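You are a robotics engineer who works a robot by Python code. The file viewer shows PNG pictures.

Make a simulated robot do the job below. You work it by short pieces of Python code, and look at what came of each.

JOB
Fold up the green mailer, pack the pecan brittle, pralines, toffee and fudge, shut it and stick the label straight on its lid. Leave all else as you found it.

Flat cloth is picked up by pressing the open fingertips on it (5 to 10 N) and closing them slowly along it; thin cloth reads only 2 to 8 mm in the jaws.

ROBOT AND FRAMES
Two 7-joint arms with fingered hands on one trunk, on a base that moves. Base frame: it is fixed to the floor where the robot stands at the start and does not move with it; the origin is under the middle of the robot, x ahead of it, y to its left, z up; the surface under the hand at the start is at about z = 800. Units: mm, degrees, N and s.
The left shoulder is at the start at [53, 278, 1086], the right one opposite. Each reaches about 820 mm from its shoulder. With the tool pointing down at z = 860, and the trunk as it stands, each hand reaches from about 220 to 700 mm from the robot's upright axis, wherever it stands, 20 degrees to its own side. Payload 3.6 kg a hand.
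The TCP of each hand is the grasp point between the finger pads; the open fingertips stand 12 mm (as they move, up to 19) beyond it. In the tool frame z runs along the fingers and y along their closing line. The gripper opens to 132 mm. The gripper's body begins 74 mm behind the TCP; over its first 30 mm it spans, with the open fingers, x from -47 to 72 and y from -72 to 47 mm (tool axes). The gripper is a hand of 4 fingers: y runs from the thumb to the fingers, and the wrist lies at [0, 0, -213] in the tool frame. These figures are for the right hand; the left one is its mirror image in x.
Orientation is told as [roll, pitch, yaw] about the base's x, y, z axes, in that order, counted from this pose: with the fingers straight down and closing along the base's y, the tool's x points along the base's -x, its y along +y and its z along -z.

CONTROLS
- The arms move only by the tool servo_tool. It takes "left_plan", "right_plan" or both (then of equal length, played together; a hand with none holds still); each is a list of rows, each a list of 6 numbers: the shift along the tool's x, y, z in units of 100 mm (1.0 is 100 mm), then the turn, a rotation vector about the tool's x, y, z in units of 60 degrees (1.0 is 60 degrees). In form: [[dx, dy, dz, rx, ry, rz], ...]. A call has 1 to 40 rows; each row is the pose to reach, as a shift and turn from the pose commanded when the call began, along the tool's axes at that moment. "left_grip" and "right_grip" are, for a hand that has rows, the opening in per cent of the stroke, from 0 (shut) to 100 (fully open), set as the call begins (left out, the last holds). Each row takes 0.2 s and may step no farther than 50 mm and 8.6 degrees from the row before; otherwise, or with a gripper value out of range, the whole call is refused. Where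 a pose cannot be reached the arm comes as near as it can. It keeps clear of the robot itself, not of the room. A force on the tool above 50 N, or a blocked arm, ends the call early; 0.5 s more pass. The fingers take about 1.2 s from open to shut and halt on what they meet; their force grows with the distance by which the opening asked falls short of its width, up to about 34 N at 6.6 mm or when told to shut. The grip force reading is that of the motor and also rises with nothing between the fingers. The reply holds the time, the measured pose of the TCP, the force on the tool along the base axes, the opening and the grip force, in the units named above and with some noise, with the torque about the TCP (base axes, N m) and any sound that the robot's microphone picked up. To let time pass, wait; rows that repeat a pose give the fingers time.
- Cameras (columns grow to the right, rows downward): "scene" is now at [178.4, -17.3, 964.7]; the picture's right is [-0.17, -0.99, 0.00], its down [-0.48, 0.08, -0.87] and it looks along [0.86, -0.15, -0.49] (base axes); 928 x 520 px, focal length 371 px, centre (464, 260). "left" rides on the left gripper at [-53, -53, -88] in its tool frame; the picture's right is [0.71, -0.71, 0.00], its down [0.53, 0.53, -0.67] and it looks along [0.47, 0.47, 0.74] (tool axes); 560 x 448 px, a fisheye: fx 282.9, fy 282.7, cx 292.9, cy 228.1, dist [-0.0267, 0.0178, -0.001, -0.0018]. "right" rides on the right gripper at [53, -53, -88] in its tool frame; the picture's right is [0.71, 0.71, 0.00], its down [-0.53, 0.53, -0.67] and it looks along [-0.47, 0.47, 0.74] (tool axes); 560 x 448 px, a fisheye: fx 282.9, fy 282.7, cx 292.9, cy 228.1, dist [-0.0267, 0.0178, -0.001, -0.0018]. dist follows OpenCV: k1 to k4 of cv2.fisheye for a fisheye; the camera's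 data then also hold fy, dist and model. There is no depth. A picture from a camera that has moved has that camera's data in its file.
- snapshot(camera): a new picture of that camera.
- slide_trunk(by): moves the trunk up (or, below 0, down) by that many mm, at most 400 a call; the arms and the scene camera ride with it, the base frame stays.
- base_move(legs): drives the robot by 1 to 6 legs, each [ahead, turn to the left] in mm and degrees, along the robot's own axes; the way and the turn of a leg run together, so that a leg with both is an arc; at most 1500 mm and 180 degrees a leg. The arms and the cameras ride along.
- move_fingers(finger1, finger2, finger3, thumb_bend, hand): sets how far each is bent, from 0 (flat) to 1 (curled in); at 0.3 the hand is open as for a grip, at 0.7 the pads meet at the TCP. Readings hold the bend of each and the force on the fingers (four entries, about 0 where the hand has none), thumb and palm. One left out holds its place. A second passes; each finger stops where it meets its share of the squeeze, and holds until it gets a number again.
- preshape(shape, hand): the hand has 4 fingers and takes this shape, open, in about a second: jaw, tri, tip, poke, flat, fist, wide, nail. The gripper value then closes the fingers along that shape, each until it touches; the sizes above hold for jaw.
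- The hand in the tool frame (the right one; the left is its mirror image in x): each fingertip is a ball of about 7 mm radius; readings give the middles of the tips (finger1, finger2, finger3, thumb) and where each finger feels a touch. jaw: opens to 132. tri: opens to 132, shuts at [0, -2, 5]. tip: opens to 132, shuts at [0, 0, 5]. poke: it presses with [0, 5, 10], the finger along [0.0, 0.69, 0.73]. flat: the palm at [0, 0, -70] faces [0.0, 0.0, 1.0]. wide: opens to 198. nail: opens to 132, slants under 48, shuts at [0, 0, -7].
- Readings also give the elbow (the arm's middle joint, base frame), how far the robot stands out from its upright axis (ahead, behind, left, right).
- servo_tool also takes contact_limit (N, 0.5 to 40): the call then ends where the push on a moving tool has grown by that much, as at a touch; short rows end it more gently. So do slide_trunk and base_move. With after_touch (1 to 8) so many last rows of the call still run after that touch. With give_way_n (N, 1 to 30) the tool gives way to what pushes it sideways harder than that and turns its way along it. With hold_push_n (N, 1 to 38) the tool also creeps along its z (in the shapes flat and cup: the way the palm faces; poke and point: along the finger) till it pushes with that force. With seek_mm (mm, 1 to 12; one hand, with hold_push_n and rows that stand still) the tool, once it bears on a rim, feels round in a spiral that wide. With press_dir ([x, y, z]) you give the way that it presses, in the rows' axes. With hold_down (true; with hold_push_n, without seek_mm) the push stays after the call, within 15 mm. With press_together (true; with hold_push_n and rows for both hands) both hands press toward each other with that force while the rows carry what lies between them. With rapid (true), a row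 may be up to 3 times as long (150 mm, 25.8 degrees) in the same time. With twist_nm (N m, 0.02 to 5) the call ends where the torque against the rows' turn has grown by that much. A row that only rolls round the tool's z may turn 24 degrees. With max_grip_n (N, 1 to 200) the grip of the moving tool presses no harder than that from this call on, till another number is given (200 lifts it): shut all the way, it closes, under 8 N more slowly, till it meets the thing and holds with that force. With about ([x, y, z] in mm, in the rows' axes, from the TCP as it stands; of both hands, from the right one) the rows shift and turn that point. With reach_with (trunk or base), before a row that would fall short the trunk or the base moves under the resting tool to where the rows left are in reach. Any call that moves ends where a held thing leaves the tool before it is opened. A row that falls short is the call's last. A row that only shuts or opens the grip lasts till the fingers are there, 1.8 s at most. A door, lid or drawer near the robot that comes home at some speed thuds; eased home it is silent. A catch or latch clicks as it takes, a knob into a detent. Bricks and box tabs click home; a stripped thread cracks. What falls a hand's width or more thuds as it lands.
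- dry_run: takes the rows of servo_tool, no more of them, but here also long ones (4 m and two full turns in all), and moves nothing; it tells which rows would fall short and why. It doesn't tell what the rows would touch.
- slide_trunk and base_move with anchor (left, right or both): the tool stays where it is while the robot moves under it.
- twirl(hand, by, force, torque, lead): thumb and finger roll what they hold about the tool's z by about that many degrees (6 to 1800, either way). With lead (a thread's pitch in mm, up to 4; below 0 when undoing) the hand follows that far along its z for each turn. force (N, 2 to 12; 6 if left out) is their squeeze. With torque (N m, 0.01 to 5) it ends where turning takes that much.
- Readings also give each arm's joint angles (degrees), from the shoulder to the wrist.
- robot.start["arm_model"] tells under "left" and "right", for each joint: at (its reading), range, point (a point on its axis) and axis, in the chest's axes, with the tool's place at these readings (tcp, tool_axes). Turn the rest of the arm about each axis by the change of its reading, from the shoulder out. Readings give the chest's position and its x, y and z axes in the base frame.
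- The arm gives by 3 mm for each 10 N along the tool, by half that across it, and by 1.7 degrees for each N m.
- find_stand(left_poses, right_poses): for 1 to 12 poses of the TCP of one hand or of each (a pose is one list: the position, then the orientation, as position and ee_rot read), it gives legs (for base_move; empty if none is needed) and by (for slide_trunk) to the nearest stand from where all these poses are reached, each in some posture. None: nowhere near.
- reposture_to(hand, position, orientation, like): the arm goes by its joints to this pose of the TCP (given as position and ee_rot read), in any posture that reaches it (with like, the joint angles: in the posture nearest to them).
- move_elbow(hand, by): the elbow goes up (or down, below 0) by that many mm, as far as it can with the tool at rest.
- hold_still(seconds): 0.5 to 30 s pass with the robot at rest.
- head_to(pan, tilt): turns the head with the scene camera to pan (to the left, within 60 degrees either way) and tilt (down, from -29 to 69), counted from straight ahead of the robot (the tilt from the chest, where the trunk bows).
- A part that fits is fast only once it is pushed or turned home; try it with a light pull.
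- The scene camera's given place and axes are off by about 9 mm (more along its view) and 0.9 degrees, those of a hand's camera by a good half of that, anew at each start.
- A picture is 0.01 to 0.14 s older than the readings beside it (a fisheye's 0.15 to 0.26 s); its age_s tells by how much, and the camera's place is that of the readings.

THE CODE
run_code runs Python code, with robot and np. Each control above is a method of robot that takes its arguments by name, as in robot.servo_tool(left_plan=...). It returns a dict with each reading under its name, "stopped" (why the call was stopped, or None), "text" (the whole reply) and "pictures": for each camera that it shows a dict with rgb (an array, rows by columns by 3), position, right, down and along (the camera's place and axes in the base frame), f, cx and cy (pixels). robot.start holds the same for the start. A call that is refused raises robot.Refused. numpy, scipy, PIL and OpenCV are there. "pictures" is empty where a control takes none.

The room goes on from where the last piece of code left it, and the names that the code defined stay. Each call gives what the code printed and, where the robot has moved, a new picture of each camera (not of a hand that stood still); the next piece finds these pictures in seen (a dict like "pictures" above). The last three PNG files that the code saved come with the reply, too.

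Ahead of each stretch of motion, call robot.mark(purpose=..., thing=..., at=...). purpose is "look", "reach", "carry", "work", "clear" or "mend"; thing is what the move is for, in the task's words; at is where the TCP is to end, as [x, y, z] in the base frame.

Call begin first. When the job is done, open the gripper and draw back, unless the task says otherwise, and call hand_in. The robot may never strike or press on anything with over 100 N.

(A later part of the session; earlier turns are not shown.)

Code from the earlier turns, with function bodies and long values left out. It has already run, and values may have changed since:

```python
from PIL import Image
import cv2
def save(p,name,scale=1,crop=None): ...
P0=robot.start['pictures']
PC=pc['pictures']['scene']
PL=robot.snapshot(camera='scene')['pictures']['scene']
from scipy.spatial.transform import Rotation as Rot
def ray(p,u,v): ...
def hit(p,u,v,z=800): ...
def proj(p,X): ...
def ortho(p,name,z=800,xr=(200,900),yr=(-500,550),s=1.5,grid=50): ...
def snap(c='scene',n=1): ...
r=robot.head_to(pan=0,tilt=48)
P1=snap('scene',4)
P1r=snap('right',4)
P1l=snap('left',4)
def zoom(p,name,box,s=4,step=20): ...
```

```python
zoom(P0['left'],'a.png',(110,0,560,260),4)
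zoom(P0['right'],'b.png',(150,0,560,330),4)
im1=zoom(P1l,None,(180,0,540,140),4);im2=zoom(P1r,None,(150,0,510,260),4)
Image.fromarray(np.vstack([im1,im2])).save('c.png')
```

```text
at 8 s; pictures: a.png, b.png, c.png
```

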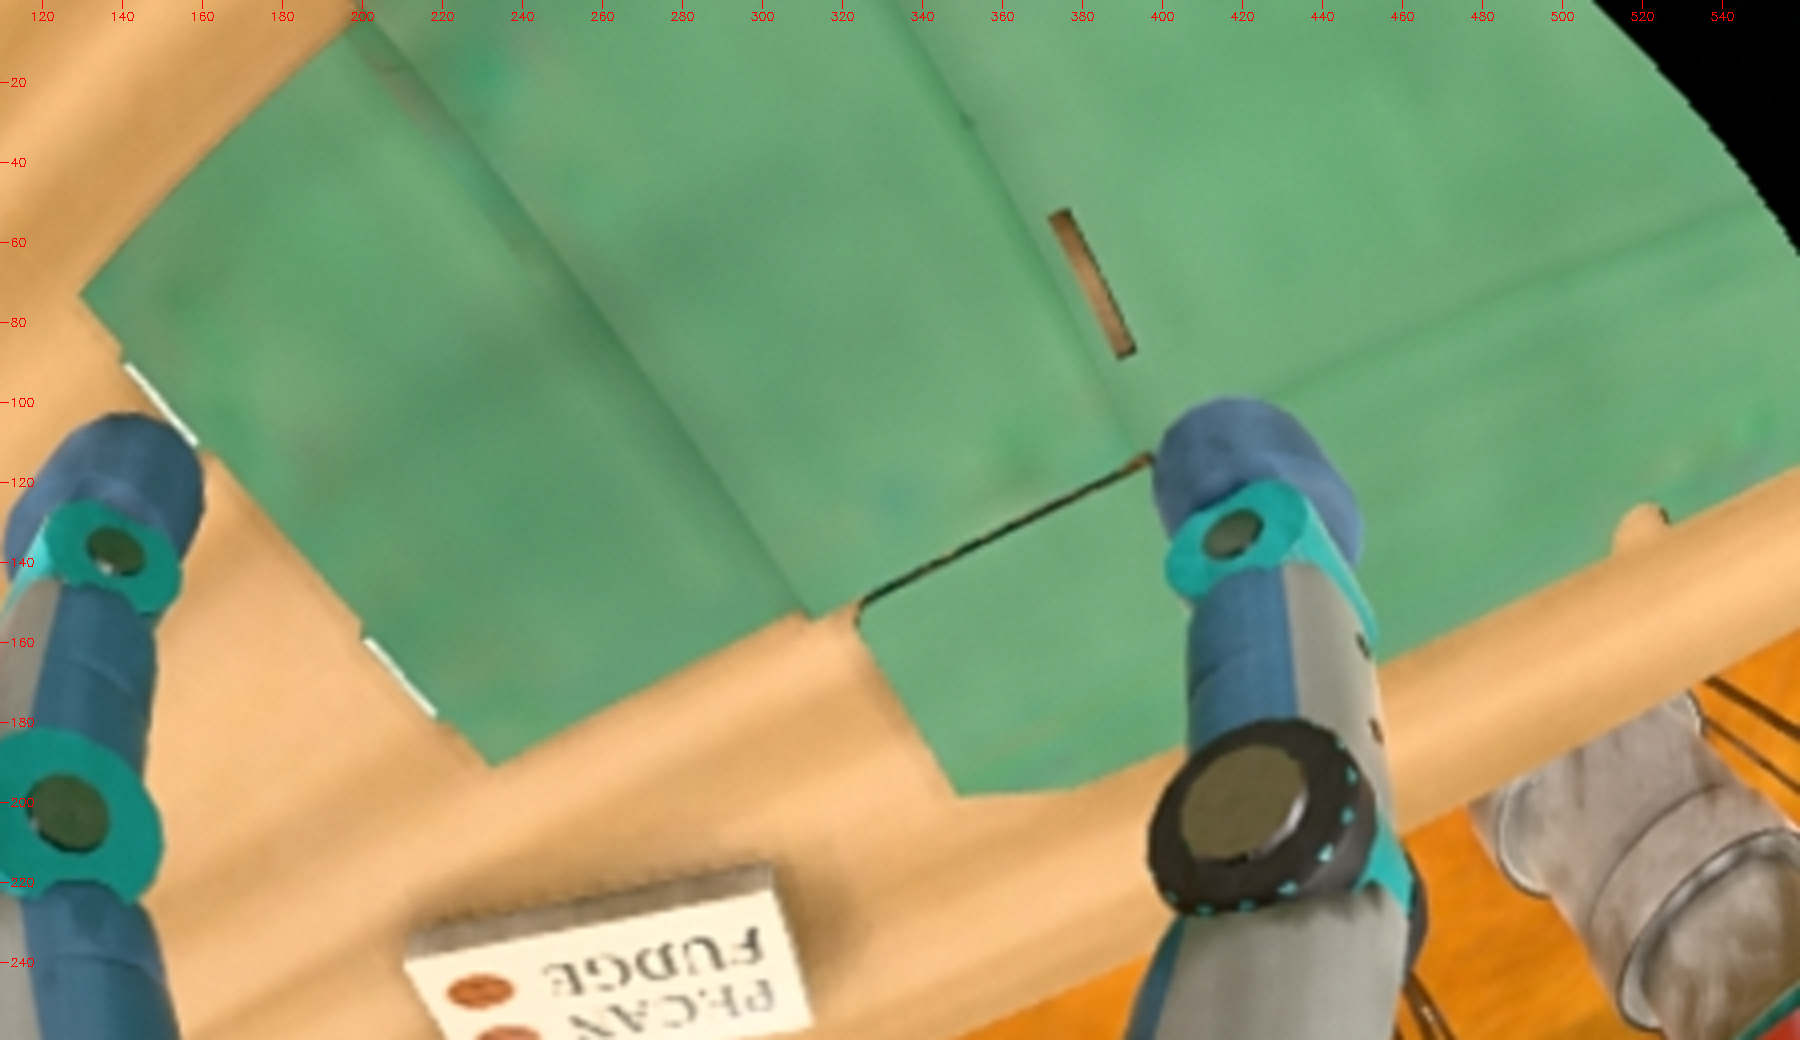

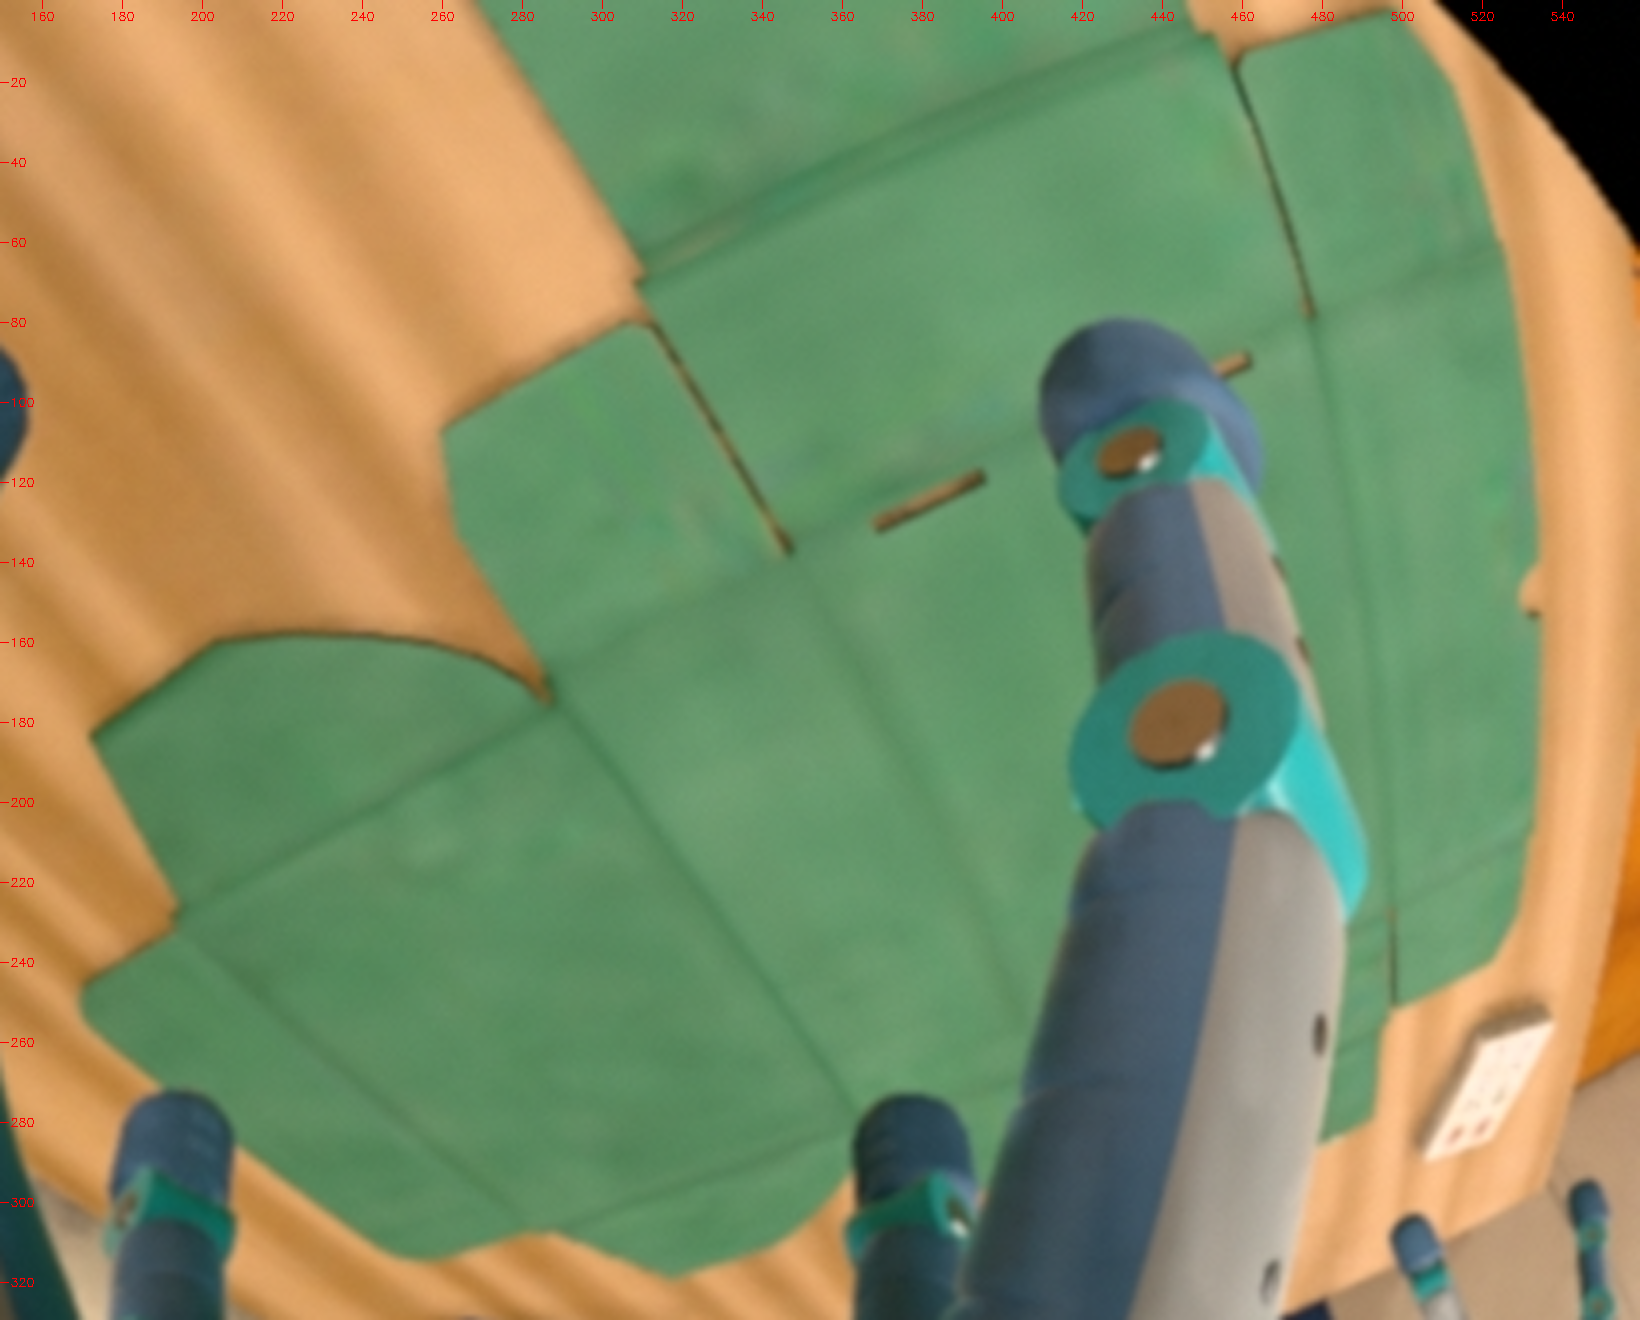

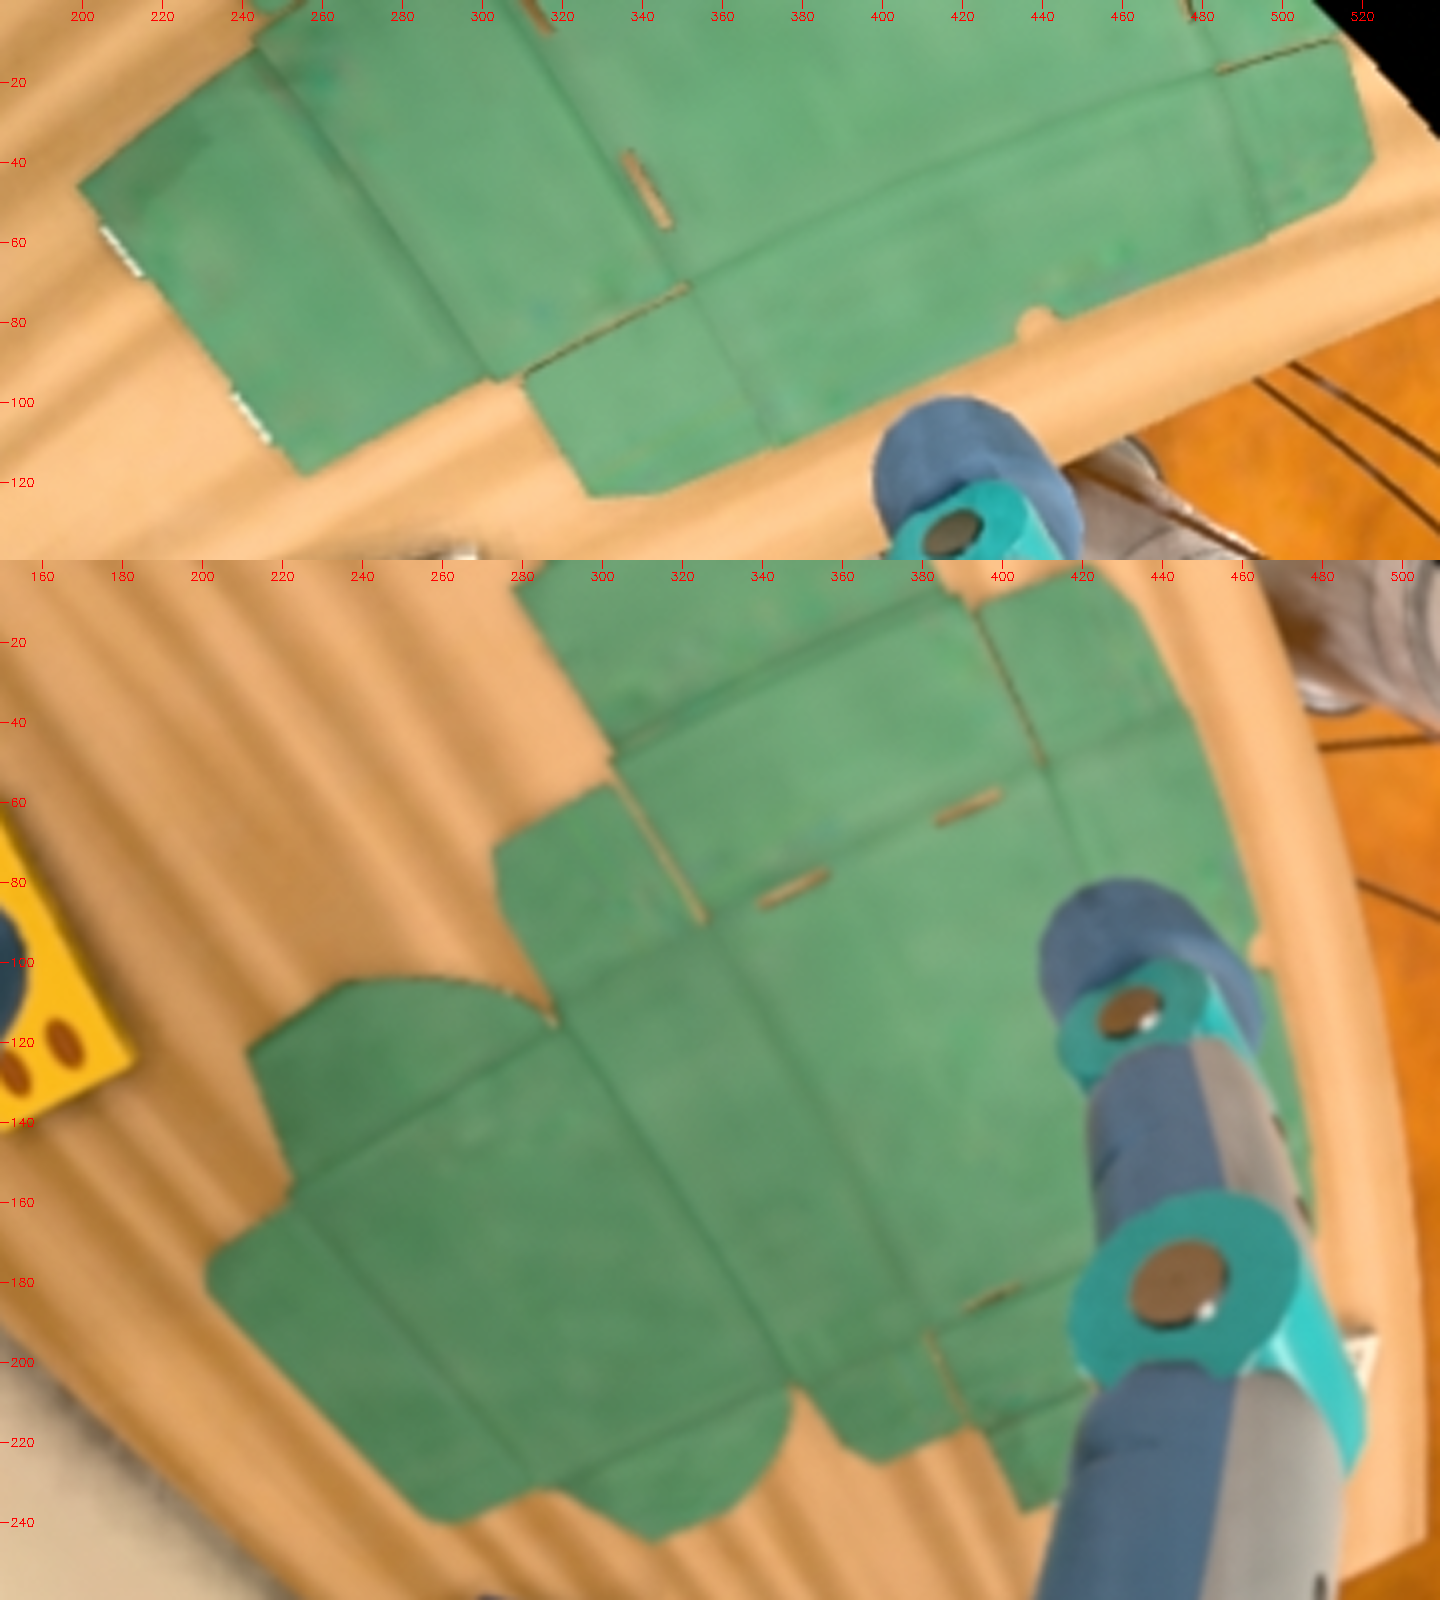

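```python
from scipy.optimize import least_squares
OBS=[]
def addobs(p,cam,off,d,s=4):
    for k,(x,y) in d.items(): OBS.append((p,cam,k,off[0]+x/s,off[1]+y/s))
addobs(P0['scene'],'scene',(520,140),dict(RIf=(1433,875),RIb=(843,405),RSf=(866,897),RSb=(462,385),sRf=(198.5,707.5),sRb=(121.5,458),FR=(467,1446),eFR1=(1120,1301),eFR2=(952,1413),eBR1=(358,286),dR1=(202,130),dR2=(236,182)))
addobs(P0['scene'],'scene',(0,140),dict(LIb=(505,362),LSf=(183,803),LSb=(850,356),sLf=(874,668),sLb=(1111,436),FL=(169,1329),nL=(1210,1381),nR=(1422,1391),eBL1=(1008,267),dL1=(1256,120)))
addobs(PL,'scene',(470,120),dict(LIf=(86,573),LIb=(463,444),LSf=(308,720),LSb=(735,532),sLf=(813,856),sLb=(1022,712.5),FL=(358,1139),eFL1=(117,835),eFL2=(155,930),eBL1=(874,488),dL1=(1134,400)))
addobs(P1,'scene',(440,90),dict(RIf=(1349,1200),RIb=(1183,709),RSf=(963,1155),RSb=(877,646),sRf=(579,941),sRb=(582.5,696),FR=(593,1429),eFR1=(970,1418),eFR2=(846,1457),eBR1=(831,510),dR1=(757,263),dR2=(767,348)))
addobs(P1,'scene',(190,90),dict(LIf=(88,762),LIb=(367,432),LSf=(337,834),LSb=(599,453),sLf=(691,778),sLb=(797.5,569),FL=(478,1170),nL=(954,1281),nR=(1052,1304),eFL1=(232,1033),eFL2=(294,1102),eBL1=(687,352),dL1=(851,157)))
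addobs(PC,'scene',(100,270),dict(RIf=(1559,700),RIb=(1203,376),RSf=(1159,954),RSb=(869,467),sRb=(437,715),eBR1=(783,373),dR1=(646,216),dR2=(672,277)))
addobs(P0['left'],'left',(110,0),dict(LIb=(79,293),LIf=(493,768),LSf=(812,621),sLf=(1093,284),eFL1=(957,797),eFL2=(1075,789),nL=(1611,555),nR=(1671,523)))
addobs(P0['right'],'right',(150,0),dict(RSb=(632,281),RSf=(1213,33),sRb=(929,501),eBR1=(441,429),dR1=(90,738),dR2=(215,641),dL1=(673,1279),FR=(1502,243)))
addobs(P1l,'left',(180,0),dict(LIb=(77,186),LIf=(304,477),LSf=(497,383),sLf=(647,189),eFL1=(591,497),eFL2=(660,493),nL=(1016,342),nR=(1057,321),eFR1=(1376,158),eFR2=(1345,199),FR=(1268,239),FL=(778,448)))
addobs(P1r,'right',(150,-140),dict(RIb=(512,592),RSb=(609,762),RSf=(960,594),sRb=(794,889),sRf=(968,807),eBR1=(492,850),dR1=(247,1052),dR2=(343,984),dL1=(653,1544),LIb=(1023,1513),sLb=(990,1298),eBL1=(880,1465)))
def corr(p,c):
    R=np.array([p['right'],p['down'],p['along']]).T
    q=dict(p); q['position']=np.array(p['position'])+R@c[:3]
    R2=R@Rot.from_rotvec(np.radians(c[3:6])).as_matrix()
    q['right'],q['down'],q['along']=R2.T
    return q
names=sorted({o[2] for o in OBS}); cams=['scene','left','right']
X0={}
for p,c,k,u,v in OBS: X0.setdefault(k,hit(p,u,v,802))
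views=[]
for o in OBS:
    if not any(o[0] is v for v in views): views.append(o[0])
def vi(p): return [i for i,v in enumerate(views) if v is p][0]
def res(x):
    C={c:x[6*i:6*i+6] for i,c in enumerate(cams)}; X=x[18:18+3*len(names)].reshape(-1,3); V=x[18+3*len(names):].reshape(-1,6)
    out=[]
    for p,c,k,u,v in OBS: out+=list((proj(corr(p,C[c]+V[vi(p)]),X[names.index(k)])-[u,v])/0.4)
    out+=list(C['scene']/[5,5,8,.6,.6,.6])+list(C['left']/[3,3,4,.4,.4,.4])+list(C['right']/[3,3,4,.4,.4,.4])
    out+=list((V/[.5,.5,.5,.08,.08,.08]).ravel())
    return np.array(out)
x0=np.r_[np.zeros(18),np.concatenate([X0[k] for k in names]),np.zeros(6*len(views))]
sol=least_squares(res,x0,loss='soft_l1')
x=sol.x; CAL={c:x[6*i:6*i+6] for i,c in enumerate(cams)}; XP={k:x[18+3*i:21+3*i] for i,k in enumerate(names)}
print(CAL); print(np.sqrt(np.mean(res(x)[:2*len(OBS)]**2))*0.4)
for k in names: print(k,XP[k])
print(x[18+3*len(names):].reshape(-1,6))
```

```text
{'scene': array([-2.61, -1.44, 15.01, -0.53,  0.06,  0.36]), 'left': array([ 6.61, -2.98, -7.04,  0.29,  0.24, -0.05]), 'right': array([ 4.33, -0.64,  0.31, -0.48,  0.33, -0.12])}
0.23396743857956076
FL [313.21 142.97 803.98]
FR [258.09 -96.63 804.41]
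LIb [572.54 250.38 805.31]
LIf [430.95 283.23 804.15]
LSb [561.61 169.1  804.7 ]
LSf [406.09 205.2  804.31]
RIb [ 445.66 -306.84  804.97]
RIf [ 303.35 -274.34  804.53]
RSb [ 471.32 -228.95  804.31]
RSf [ 314.54 -193.1   804.37]
dL1 [752.58 104.85 805.05]
dR1 [ 670.21 -252.55  805.55]
dR2 [ 617.43 -240.78  804.3 ]
eBL1 [617.14 149.17 804.94]
eBR1 [ 530.01 -234.95  804.96]
eFL1 [347.5  211.17 804.45]
eFL2 [329.56 189.55 805.13]
eFR1 [ 259.32 -173.29  804.04]
eFR2 [ 252.36 -145.58  804.65]
nL [288.28  33.79 803.62]
nR [283.66  12.39 803.21]
sLb [506.37  95.38 804.24]
sLf [424.36 114.1  804.3 ]
sRb [ 452.55 -137.41  804.42]
sRf [ 371.   -118.88  803.88]
[[ 0.02 -0.24 -0.05 -0.01  0.02  0.  ]
 [ 0.06  0.08  0.09  0.02 -0.04 -0.02]
 [-0.03  0.18  0.05 -0.04  0.03  0.01]
 [-0.07 -0.05 -0.05  0.02 -0.01  0.01]
 [ 0.18 -0.13  0.07  0.02  0.01  0.01]
 [ 0.42 -0.03  0.37  0.    0.06 -0.  ]
 [-0.1   0.07 -0.13 -0.01 -0.   -0.01]
 [-0.29  0.02 -0.36 -0.02 -0.05 -0.  ]]
at 8 s; pictures: none, as the robot has not moved
```

```python
def C(p,cam='scene'): return corr(p,CAL[cam])
cen=np.mean([XP[k] for k in ['sLb','sLf','sRb','sRf']],0)
vv=sum(XP[a]-XP[b] for a,b in [('LIb','RIb'),('LIf','RIf'),('sLb','sRb'),('sLf','sRf'),('FL','FR'),('LSb','RSb'),('LSf','RSf')])
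th0=np.degrees(np.arctan2(-vv[0],vv[1])); print(cen,th0)
def Rz(a): return Rot.from_euler('z',a,degrees=True).as_matrix()
def Rx(a): return Rot.from_euler('x',a,degrees=True).as_matrix()
def Ry(a): return Rot.from_euler('y',a,degrees=True).as_matrix()
for k in names: print(k,Rz(th0).T@(XP[k]-cen))
def orthoB(p,name,o,th,z,ur=(-220,420),vr=(-330,330),s=2.2,grid=20):
    us=np.arange(ur[1],ur[0],-1/s); vs=np.arange(vr[1],vr[0],-1/s)
    U,V=np.meshgrid(us,vs,indexing='ij')
    W=np.stack([U,V,np.zeros_like(U)],-1)@Rz(th).T+np.array([o[0],o[1],z])
    uv=(proj(p,W)-0.5).astype('float32')
    im=cv2.remap(np.asarray(p['rgb']).astype('uint8'),uv[...,0],uv[...,1],cv2.INTER_CUBIC)
    if grid:
        ov=im.copy()
        for x in range(int(np.ceil(ur[0]/grid)*grid),int(ur[1]),grid):
            r=int(round((ur[1]-x)*s)); cv2.line(ov,(0,r),(im.shape[1],r),(255,255,255),1)
            for i in (im,ov): cv2.putText(i,str(x),(2,r-2),0,0.4,(255,0,0),1)
        for y in range(int(np.ceil(vr[0]/grid)*grid),int(vr[1]),grid):
            c=int(round((vr[1]-y)*s)); cv2.line(ov,(c,0),(c,im.shape[0]),(255,255,255),1)
            for i in (im,ov): cv2.putText(i,str(y),(c+2,12),0,0.4,(255,0,0),1)
        im=cv2.addWeighted(im,0.82,ov,0.18,0)
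    if name: Image.fromarray(im).save(name)
    return im
orthoB(C(P1),'a.png',cen,th0,804.4,ur=(-230,470))
im1=zoom(PL,None,(490,40,730,175),6);im2=zoom(PC,None,(135,90,375,215),6)
Image.fromarray(np.vstack([im1,im2])).save('c.png')
zoom(P1,'b.png',(230,40,450,130),7)
```

```text
[438.57 -11.7  804.21] -12.886363174396127
FL [-156.7   122.82   -0.23]
FR [-156.99 -123.04    0.21]
LIb [ 72.15 285.36   1.1 ]
LIf [-73.2  285.8   -0.05]
LSb [ 79.62 203.69   0.49]
LSf [-80.03 204.2    0.1 ]
RIb [  72.74 -286.12    0.76]
RIf [ -73.25 -286.18    0.32]
RSb [  80.37 -204.48    0.1 ]
RSf [ -80.45 -204.49    0.16]
dL1 [280.11 183.65   0.84]
dR1 [ 279.52 -183.12    1.34]
dR2 [ 225.44 -183.41    0.09]
eBL1 [138.19 196.65   0.73]
eBR1 [ 138.93 -197.23    0.75]
eFL1 [-138.48  196.95    0.24]
eFL2 [-151.14  171.88    0.92]
eFR1 [-138.7  -197.49   -0.17]
eFR2 [-151.66 -172.03    0.45]
nL [-156.65   10.83   -0.59]
nR [-156.38  -11.06   -1.  ]
sLb [ 42.21 119.51   0.03]
sLf [-41.91 119.47   0.09]
sRb [  41.67 -119.43    0.21]
sRf [ -41.96 -119.55   -0.33]
at 8 s; pictures: a.png, c.png, b.png
```

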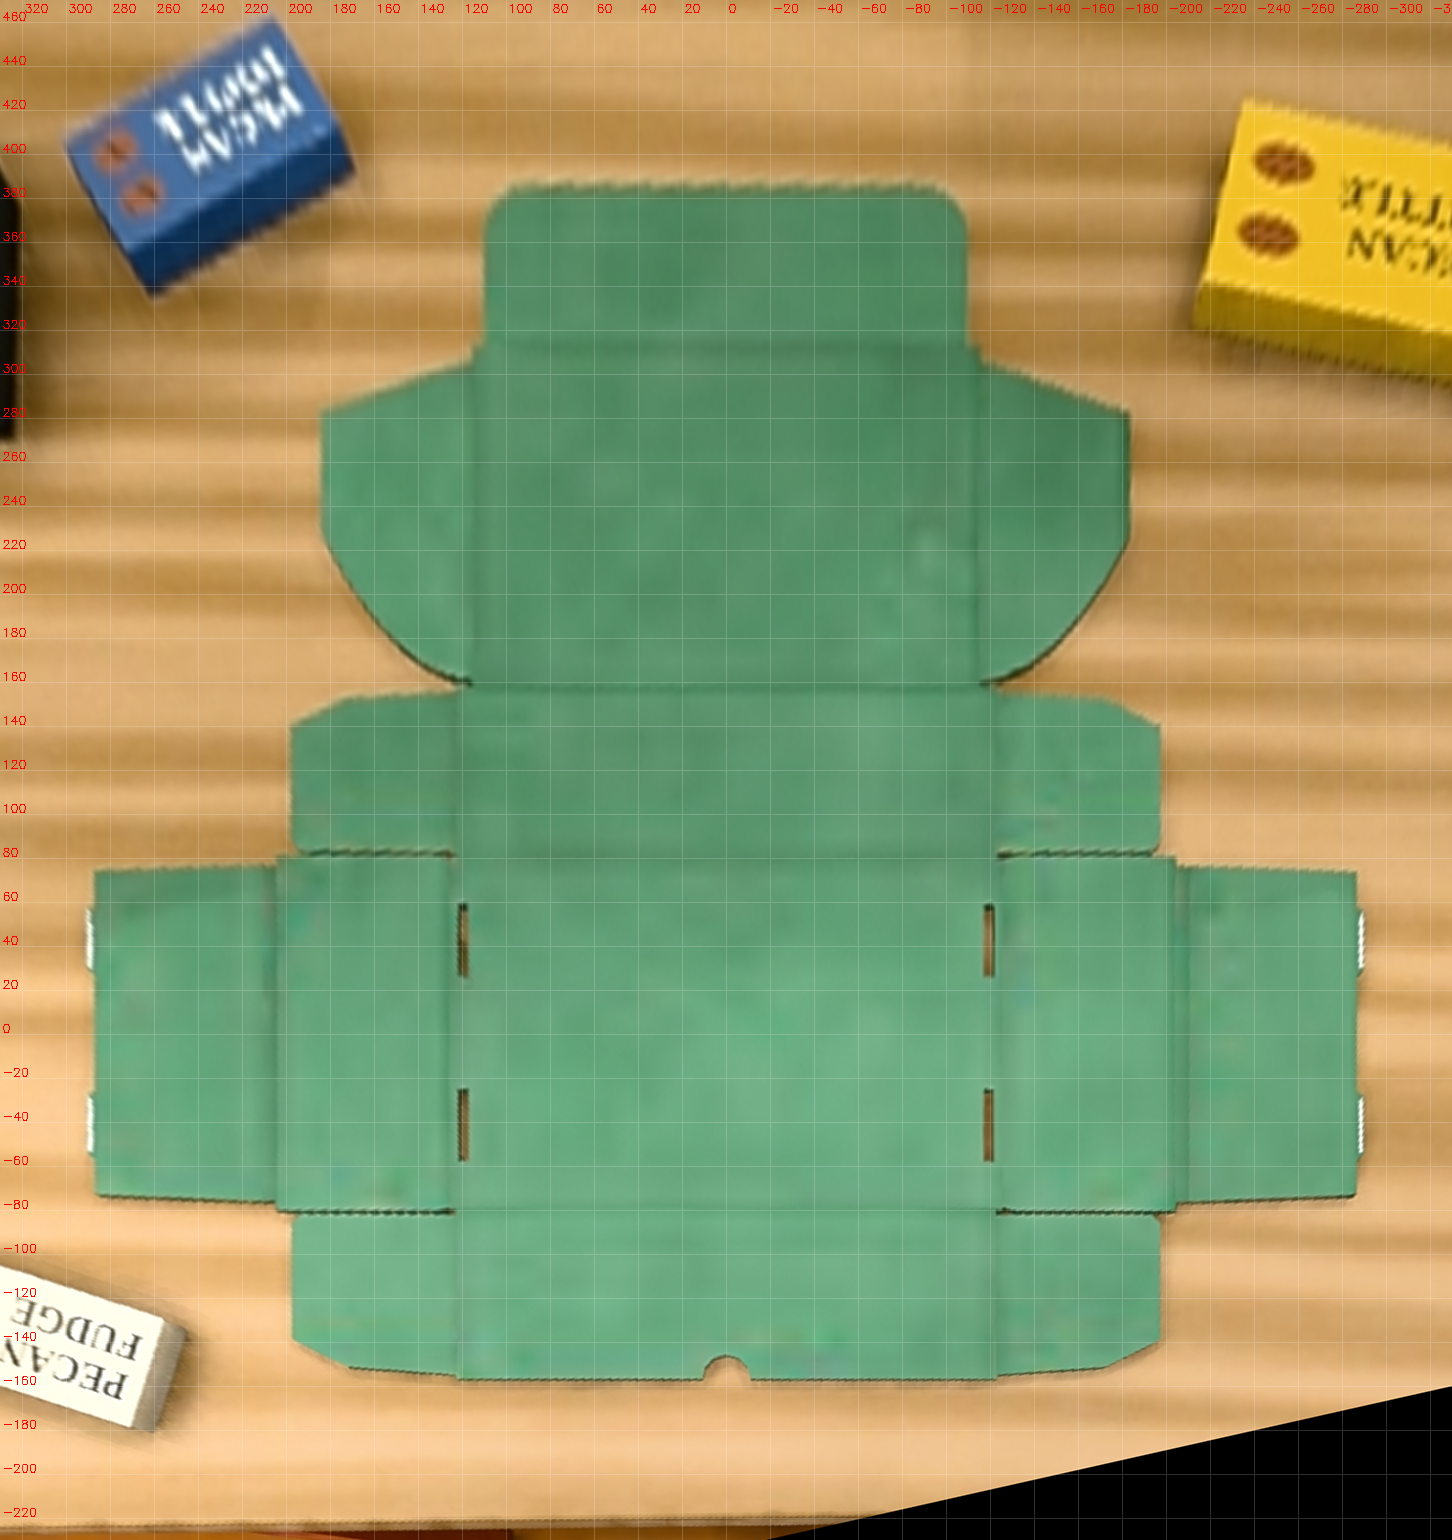

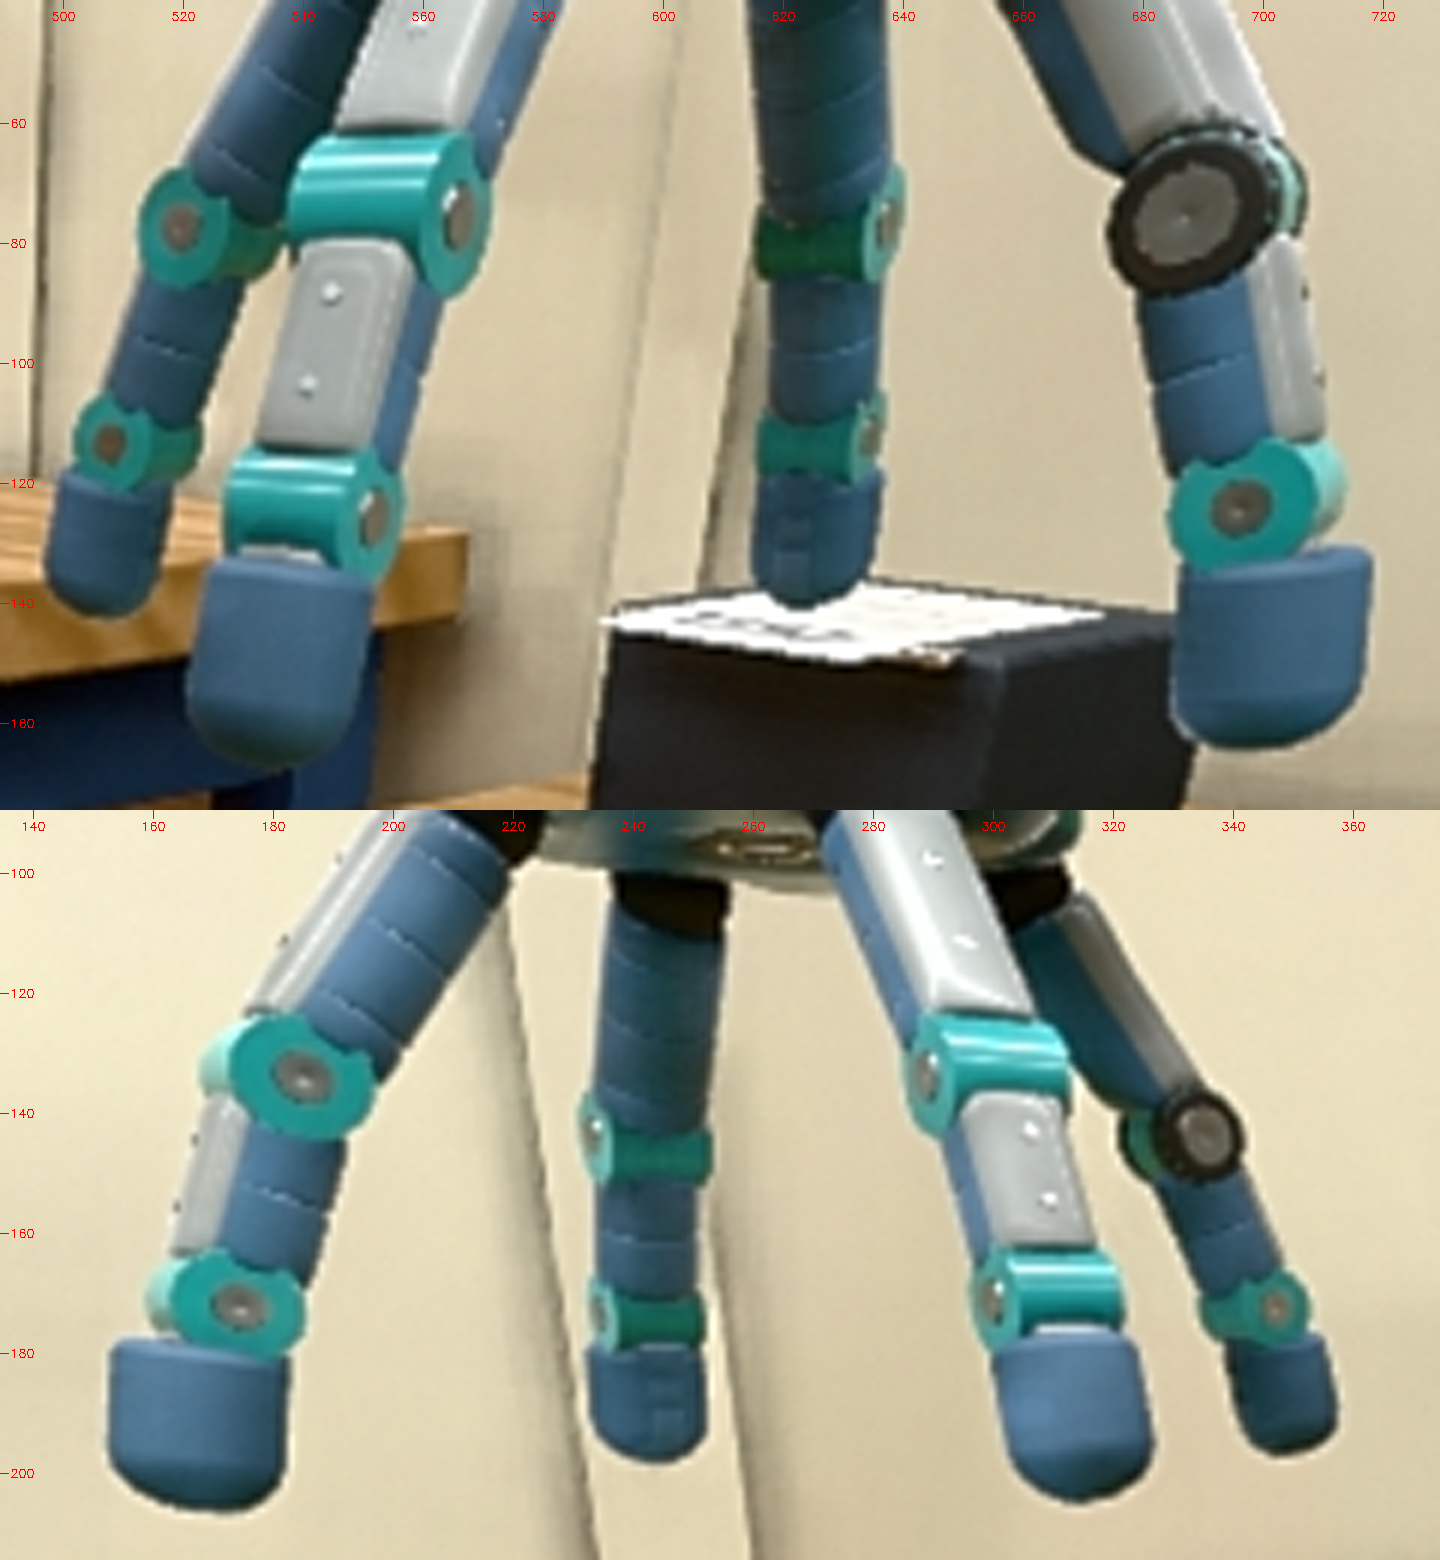

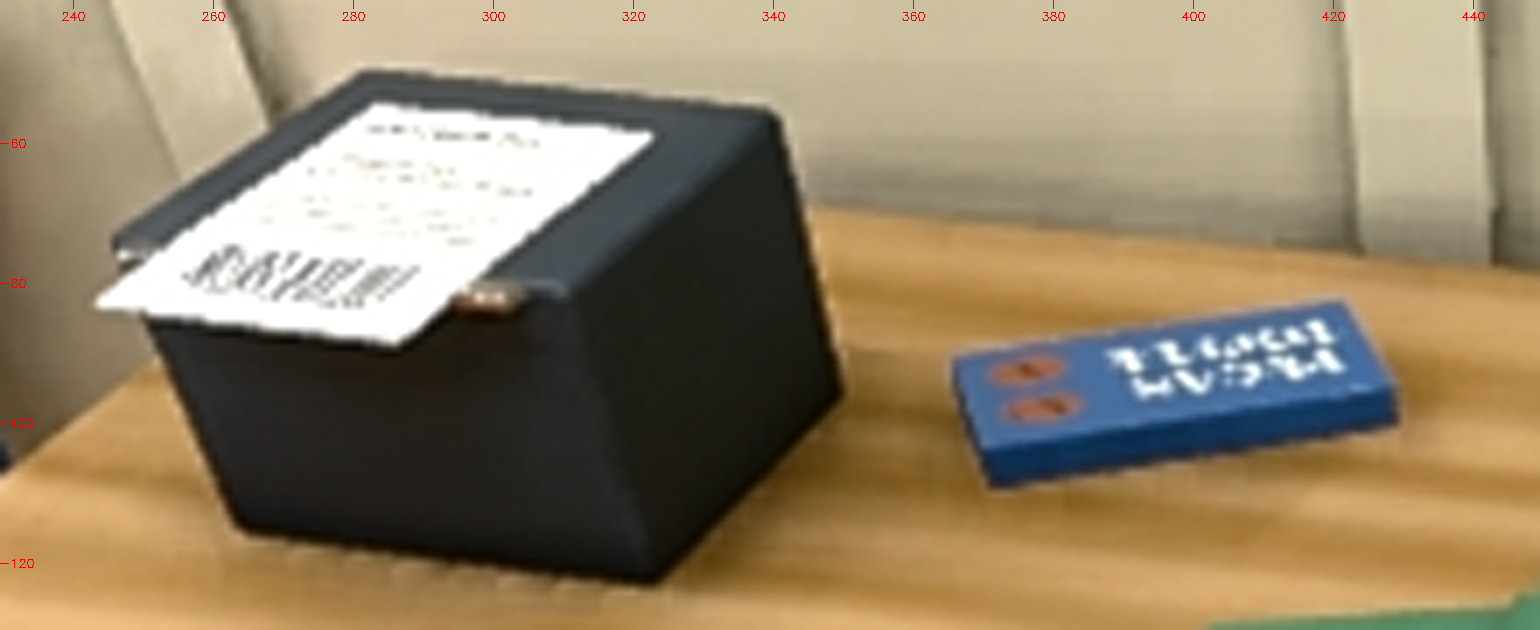

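```python
from scipy.spatial.transform import Slerp
R0=np.diag([-1.,1,-1])
S=dict(r)   # last readings
def Rof(e): return Rz(e[2])@Ry(e[1])@Rx(e[0])@R0
def eul(R): return Rot.from_matrix(R@R0.T).as_euler('xyz',degrees=True)
def pose(h): return np.array(S[h+'_position'],float),Rof(S[h+'_ee_rot'])
def upd(r):
    for k,v in r.items():
        if k not in('pictures',): S[k]=v
    return r
BO=np.array([cen[0],cen[1],802.6]); BTH=th0   # box frame: origin on the table under the base's middle
def B(u,v,z): return BO+Rz(BTH)@np.array([u,v,z],float)
def toB(p): return Rz(BTH).T@(np.array(p,float)-BO)
def RB(yaw=0,ru=0,rv=0): # tool down with yaw (box frame), then leaned about box u and v axes
    return Rz(BTH)@Ry(rv)@Rx(ru)@Rz(yaw)@R0
def ang(Ra,Rb): return np.degrees(Rot.from_matrix(Ra.T@Rb).magnitude())
def dense(wps,rnd=0):
    # polyline of poses -> dense list, corners rounded over rnd mm
    P=[];Q=[]
    for (p0,r0),(p1,r1) in zip(wps[:-1],wps[1:]):
        n=max(2,int(max(np.linalg.norm(p1-p0),ang(r0,r1)*3)/1.0)); t=np.arange(n)/n
        P+=list(p0+(p1-p0)*t[:,None]); Q+=list(Slerp([0,1],Rot.from_matrix([r0,r1]))(t).as_quat())
    P.append(wps[-1][0]); Q.append(Rot.from_matrix(wps[-1][1]).as_quat())
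    P=np.array(P);Q=np.array(Q)
    for i in range(1,len(Q)):
        if Q[i]@Q[i-1]<0: Q[i]*=-1
    if rnd:
        P2=P.copy();Q2=Q.copy()
        for i in range(len(P)):
            k=min(int(rnd),i,len(P)-1-i); P2[i]=P[i-k:i+k+1].mean(0); Q2[i]=Q[i-k:i+k+1].mean(0)
        P,Q=P2,Q2/np.linalg.norm(Q2,axis=1)[:,None]
    return P,Rot.from_quat(Q)
def sample(wps,n=None,vmax=36,wmax=7.5,rnd=0,ease=True):
    P,Q=dense(wps,rnd)
    ds=np.maximum(np.linalg.norm(np.diff(P,axis=0),axis=1)/vmax,np.degrees((Q[:-1].inv()*Q[1:]).magnitude())/wmax)+1e-9
    s=np.r_[0,np.cumsum(ds)]
    need=int(np.ceil(s[-1]))+(2 if ease and s[-1]>1.5 else 0)
    if n=='need': return max(need,1)
    n=n or max(need,1)
    w=np.ones(n)
    if ease and n>=4: w[0]=w[-1]=0.35; w[1]=w[-2]=0.8
    t=np.cumsum(w)/w.sum()*s[-1]; t=np.minimum(t,s[-1])
    Ps=np.stack([np.interp(t,s,P[:,i]) for i in range(3)],1); Rs=Slerp(s,Q)(t).as_matrix()
    return list(zip(Ps,Rs))
def rows(h,ps,frm=None):
    p0,r0=frm or pose(h)
    return [[round(float(a),5) for a in np.r_[r0.T@(p-p0)/100,np.degrees(Rot.from_matrix(r0.T@R).as_rotvec())/60]] for p,R in ps]
def show(hs=('left','right'),tips=True):
    print('t',S['time_s'],'stopped',S.get('stopped'))
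    for h in hs:
        p,R=pose(h)
        print(h,'B',toB(p).round(1),'eulB',eul(Rz(-BTH)@R).round(1),'F_B',(Rz(-BTH)@np.array(S[h+'_wrist_force'])).round(1),'T',S[h+'_torque'],'open',S[h+'_opening'],'gf',S[h+'_grasp_force'],'ff',S[h+'_finger forces'])
        if tips: print('   tipsB',[list(toB(p+R@np.array(t)).round(1)) for t in S[h+'_fingertips']],'j',S[h+'_joint angles'])
    known=('time_s','left_','right_','trunk','robot x','stands','chest','head')
    ex=[l for l in S['text'].split('\n') if not l.startswith(known) or 'touch' in l or 'mean' in l]
    if ex: print('   |',' | '.join(ex))
def go(left=None,right=None,n=None,vmax=36,wmax=7.5,rnd=25,ease=True,hold=0,dry=False,**kw):
    W={h:[pose(h)]+list(w) for h,w in(('left',left),('right',right)) if w is not None}
    n=n or max(sample(w,'need',vmax,wmax,rnd,ease) for w in W.values())
    PS={h:sample(w,n,vmax,wmax,rnd,ease) for h,w in W.items()}
    PS={h:ps+[ps[-1]]*hold for h,ps in PS.items()}
    if dry: 
        return robot.dry_run(**{h+'_plan':rows(h,ps[::max(1,int(np.ceil(len(ps)/39)))]+[ps[-1]]) for h,ps in PS.items()})['text']
    N=n+hold; k=int(np.ceil(N/40)); m=int(np.ceil(N/k)); frm={h:pose(h) for h in PS}
    for i in range(0,N,m):
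        r=upd(robot.servo_tool(**{h+'_plan':rows(h,ps[i:i+m],frm[h]) for h,ps in PS.items()},**kw))
        frm={h:ps[min(i+m,N)-1] for h,ps in PS.items()}
        if r['stopped']: break
    return r
def mark(pu,th,at): robot.mark(purpose=pu,thing=th,at=[round(float(a),1) for a in at])
print(go(left=[(B(0,70,40),RB(135))],dry=True))
print(go(left=[(B(0,70,40),RB(45))],dry=True))
print(go(right=[(B(-145,-105,20),RB(90))],dry=True))
print(go(right=[(B(-145,-105,20),RB(-90))],dry=True))
# finger geometry from the card view
pc=C(PC); hp=np.array([503.5,-223.6,984.0])
for nm,(u,v) in dict(mcp=(221,97),pip=(185,134),dip=(174.5,172),tip=(171,206.5),tipL=(152.5,190),tipR=(182.5,190)).items():
    d=ray(pc,u+.5,v+.5);o=pc['position']; xx=hp[0]-(8 if nm in('pip','dip','mcp') else 0); X=o+d*(xx-o[0])/d[0]; print(nm,R0.T@(X-hp))
hp=np.array([442.2,201.7,930.5])
for t in robot.start['left_fingertips']: print(proj(C(PL),hp+Rof([.1,.1,.1])@np.array(t)))
hp=np.array([503.5,-223.6,984.0])
for t in robot.start['right_fingertips']: print(proj(C(PC),hp+Rof([0,.2,0])@np.array(t)))
```

```text
every row is in reach
left fingertips at the last pose, as now bent (base frame): [[414.0, 118.0, 839.0], [391.0, 18.0, 839.0], [492.0, -6.0, 839.0], [515.0, 95.0, 839.0]]
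every row is in reach
left fingertips at the last pose, as now bent (base frame): [[515.0, 95.0, 839.0], [414.0, 118.0, 839.0], [391.0, 18.0, 839.0], [492.0, -6.0, 839.0]]
every row is in reach
right fingertips at the last pose, as now bent (base frame): [[257.0, -152.0, 818.0], [203.0, -66.0, 818.0], [289.0, -12.0, 818.0], [344.0, -98.0, 819.0]]
every row is in reach
right fingertips at the last pose, as now bent (base frame): [[289.0, -12.0, 818.0], [343.0, -98.0, 819.0], [257.0, -152.0, 818.0], [202.0, -66.0, 818.0]]
mcp [  8.    33.99 -69.85]
pip [  8.    60.3  -41.33]
dip [  8.    70.2  -14.75]
tip [ 0.   74.23  9.84]
tipL [ 0.   83.08 -2.33]
tipR [ 0.   65.66 -1.82]
[626.8  135.25]
[510.29 134.9 ]
[539.89 156.68]
[702.06 154.56]
[315.62 198.9 ]
[173.69 200.06]
[246.84 193.96]
[350.08 192.94]
at 8 s; pictures: scene
```

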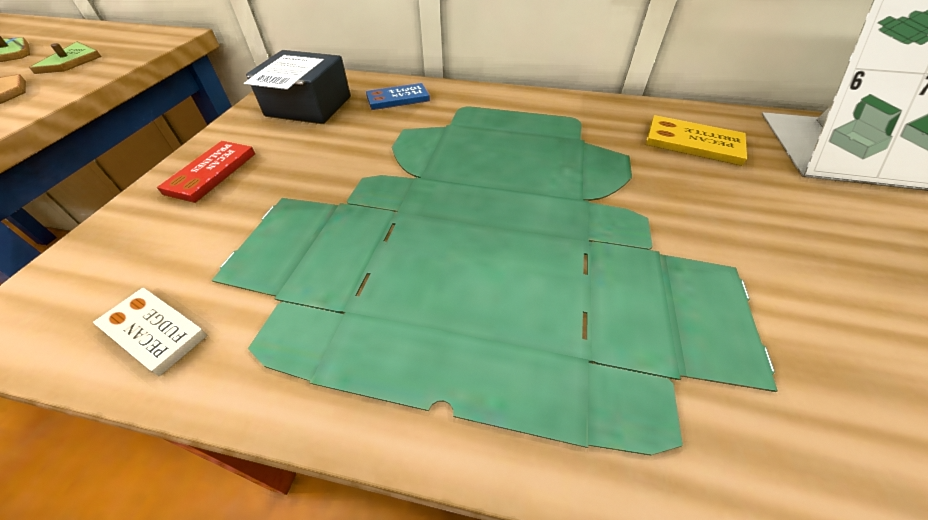

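```python
KN=[]
hp=np.array([442.2,201.7,930.5])
for t,uv in zip(robot.start['left_fingertips'],[(624,134),(508,135),(536.5,157),(699,154)]): KN.append((PL,'scene',hp+Rof([.1,.1,.1])@np.array(t),uv,2.0))
hp=np.array([503.5,-223.6,984.0])
for t,uv in zip(robot.start['right_fingertips'],[(315.5,196),(171,197),(244,191.5),(349,190.5)]): KN.append((PC,'scene',hp+Rof([0,.2,0])@np.array(t),uv,2.0))
ZTOP=801.5
def res2(x):
    o=list(res(x)); X=x[18:18+3*len(names)].reshape(-1,3)
    o+=list((X[:,2]-ZTOP)/1.0)
    for p,c,Xk,uv,sg in KN: o+=list((proj(corr(p,x[6*cams.index(c):6*cams.index(c)+6]),Xk)-uv)/sg)
    return np.array(o)
sol=least_squares(res2,sol.x,loss='soft_l1'); x=sol.x
CAL={c:x[6*i:6*i+6] for i,c in enumerate(cams)}; XP={k:x[18+3*i:21+3*i] for i,k in enumerate(names)}
print(CAL,np.sqrt(np.mean(res(x)[:2*len(OBS)]**2))*0.4); print(res2(x)[-16:]*2)
cen=np.mean([XP[k] for k in ['sLb','sLf','sRb','sRf']],0)
vv=sum(XP[a]-XP[b] for a,b in [('LIb','RIb'),('LIf','RIf'),('sLb','sRb'),('sLf','sRf'),('FL','FR'),('LSb','RSb'),('LSf','RSf')])
th0=np.degrees(np.arctan2(-vv[0],vv[1])); print(cen,th0)
BO=np.array([cen[0],cen[1],800.0]); BTH=th0
print({k:toB(XP[k]).round(1) for k in ['FL','FR','LIb','RIf','RSf','dR1']})
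mark('reach','green mailer',B(-143,-100,45))
upd(robot.preshape(shape='nail',hand='right'))
r=go(left=[(B(0,85,130),RB(125)),(B(0,75,30),RB(135))],right=[(B(-120,-110,150),RB(80,0,-6)),(B(-143,-100,45),RB(90,0,-10))],left_grip=45,right_grip=33,rnd=50)
show()
```

```text
{'scene': array([-1.86, -0.05, 15.85, -0.56,  0.17,  0.38]), 'left': array([ 6.08, -4.94, -6.66,  0.34,  0.21,  0.06]), 'right': array([ 2.24, -2.06,  0.27, -0.43,  0.24, -0.05])} 0.24160820211277564
[ 1.49 -0.85  0.77 -2.26  1.66 -3.18  1.72 -2.22 -2.22  0.66 -0.48  0.78  0.56  0.71 -0.75  0.71]
[439.49 -13.02 801.37] -12.958710694846477
{'FL': array([-157.4,  123.2,    1.4]), 'FR': array([-157.7, -123.4,    1.7]), 'LIb': array([ 72.5, 286.5,   2.2]), 'RIf': array([ -73.6, -287.4,    1.7]), 'RSf': array([ -80.9, -205.3,    1.6]), 'dR1': array([ 281.3, -184.2,    2.3])}
t 13.9 stopped None
left B [-1.4 75.6 31.5] eulB [  0.1   0.3 134.8] F_B [ 0.8 -0.2  0.2] T [0.0, -0.02, -0.01] open 58.9 gf 0.0 ff [0.0, 0.0, 0.0, 0.0, 0.0, 0.0]
   tipsB [[np.float64(-26.8), np.float64(101.1), np.float64(26.5)], [np.float64(-26.8), np.float64(49.7), np.float64(27.1)], [np.float64(24.0), np.float64(50.0), np.float64(25.9)], [np.float64(24.4), np.float64(100.9), np.float64(25.6)]] j [58.1, 17.1, -73.0, 69.8, -118.1, 77.0, 95.1]
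right B [-144.2  -99.4   45.8] eulB [-10.2  -0.4  89.9] F_B [-0.4  0.5 -0.1] T [0.01, 0.03, -0.02] open 42.8 gf 0.0 ff [0.0, 0.0, 0.0, 0.1, 0.0, 0.1]
   tipsB [[np.float64(-145.4), np.float64(-189.8), np.float64(48.9)], [np.float64(-172.1), np.float64(-99.0), np.float64(47.8)], [np.float64(-145.3), np.float64(-4.1), np.float64(54.2)], [np.float64(-117.1), np.float64(-99.6), np.float64(57.8)]] j [58.8, 25.1, -95.0, 115.9, 43.8, -84.3, -57.5]
   | left joints allow a turn about the tool's z of: [270.0, -100.0] | right joints allow a turn about the tool's z of: [260.0, -150.0]
at 14 s; pictures: scene, right, left
```

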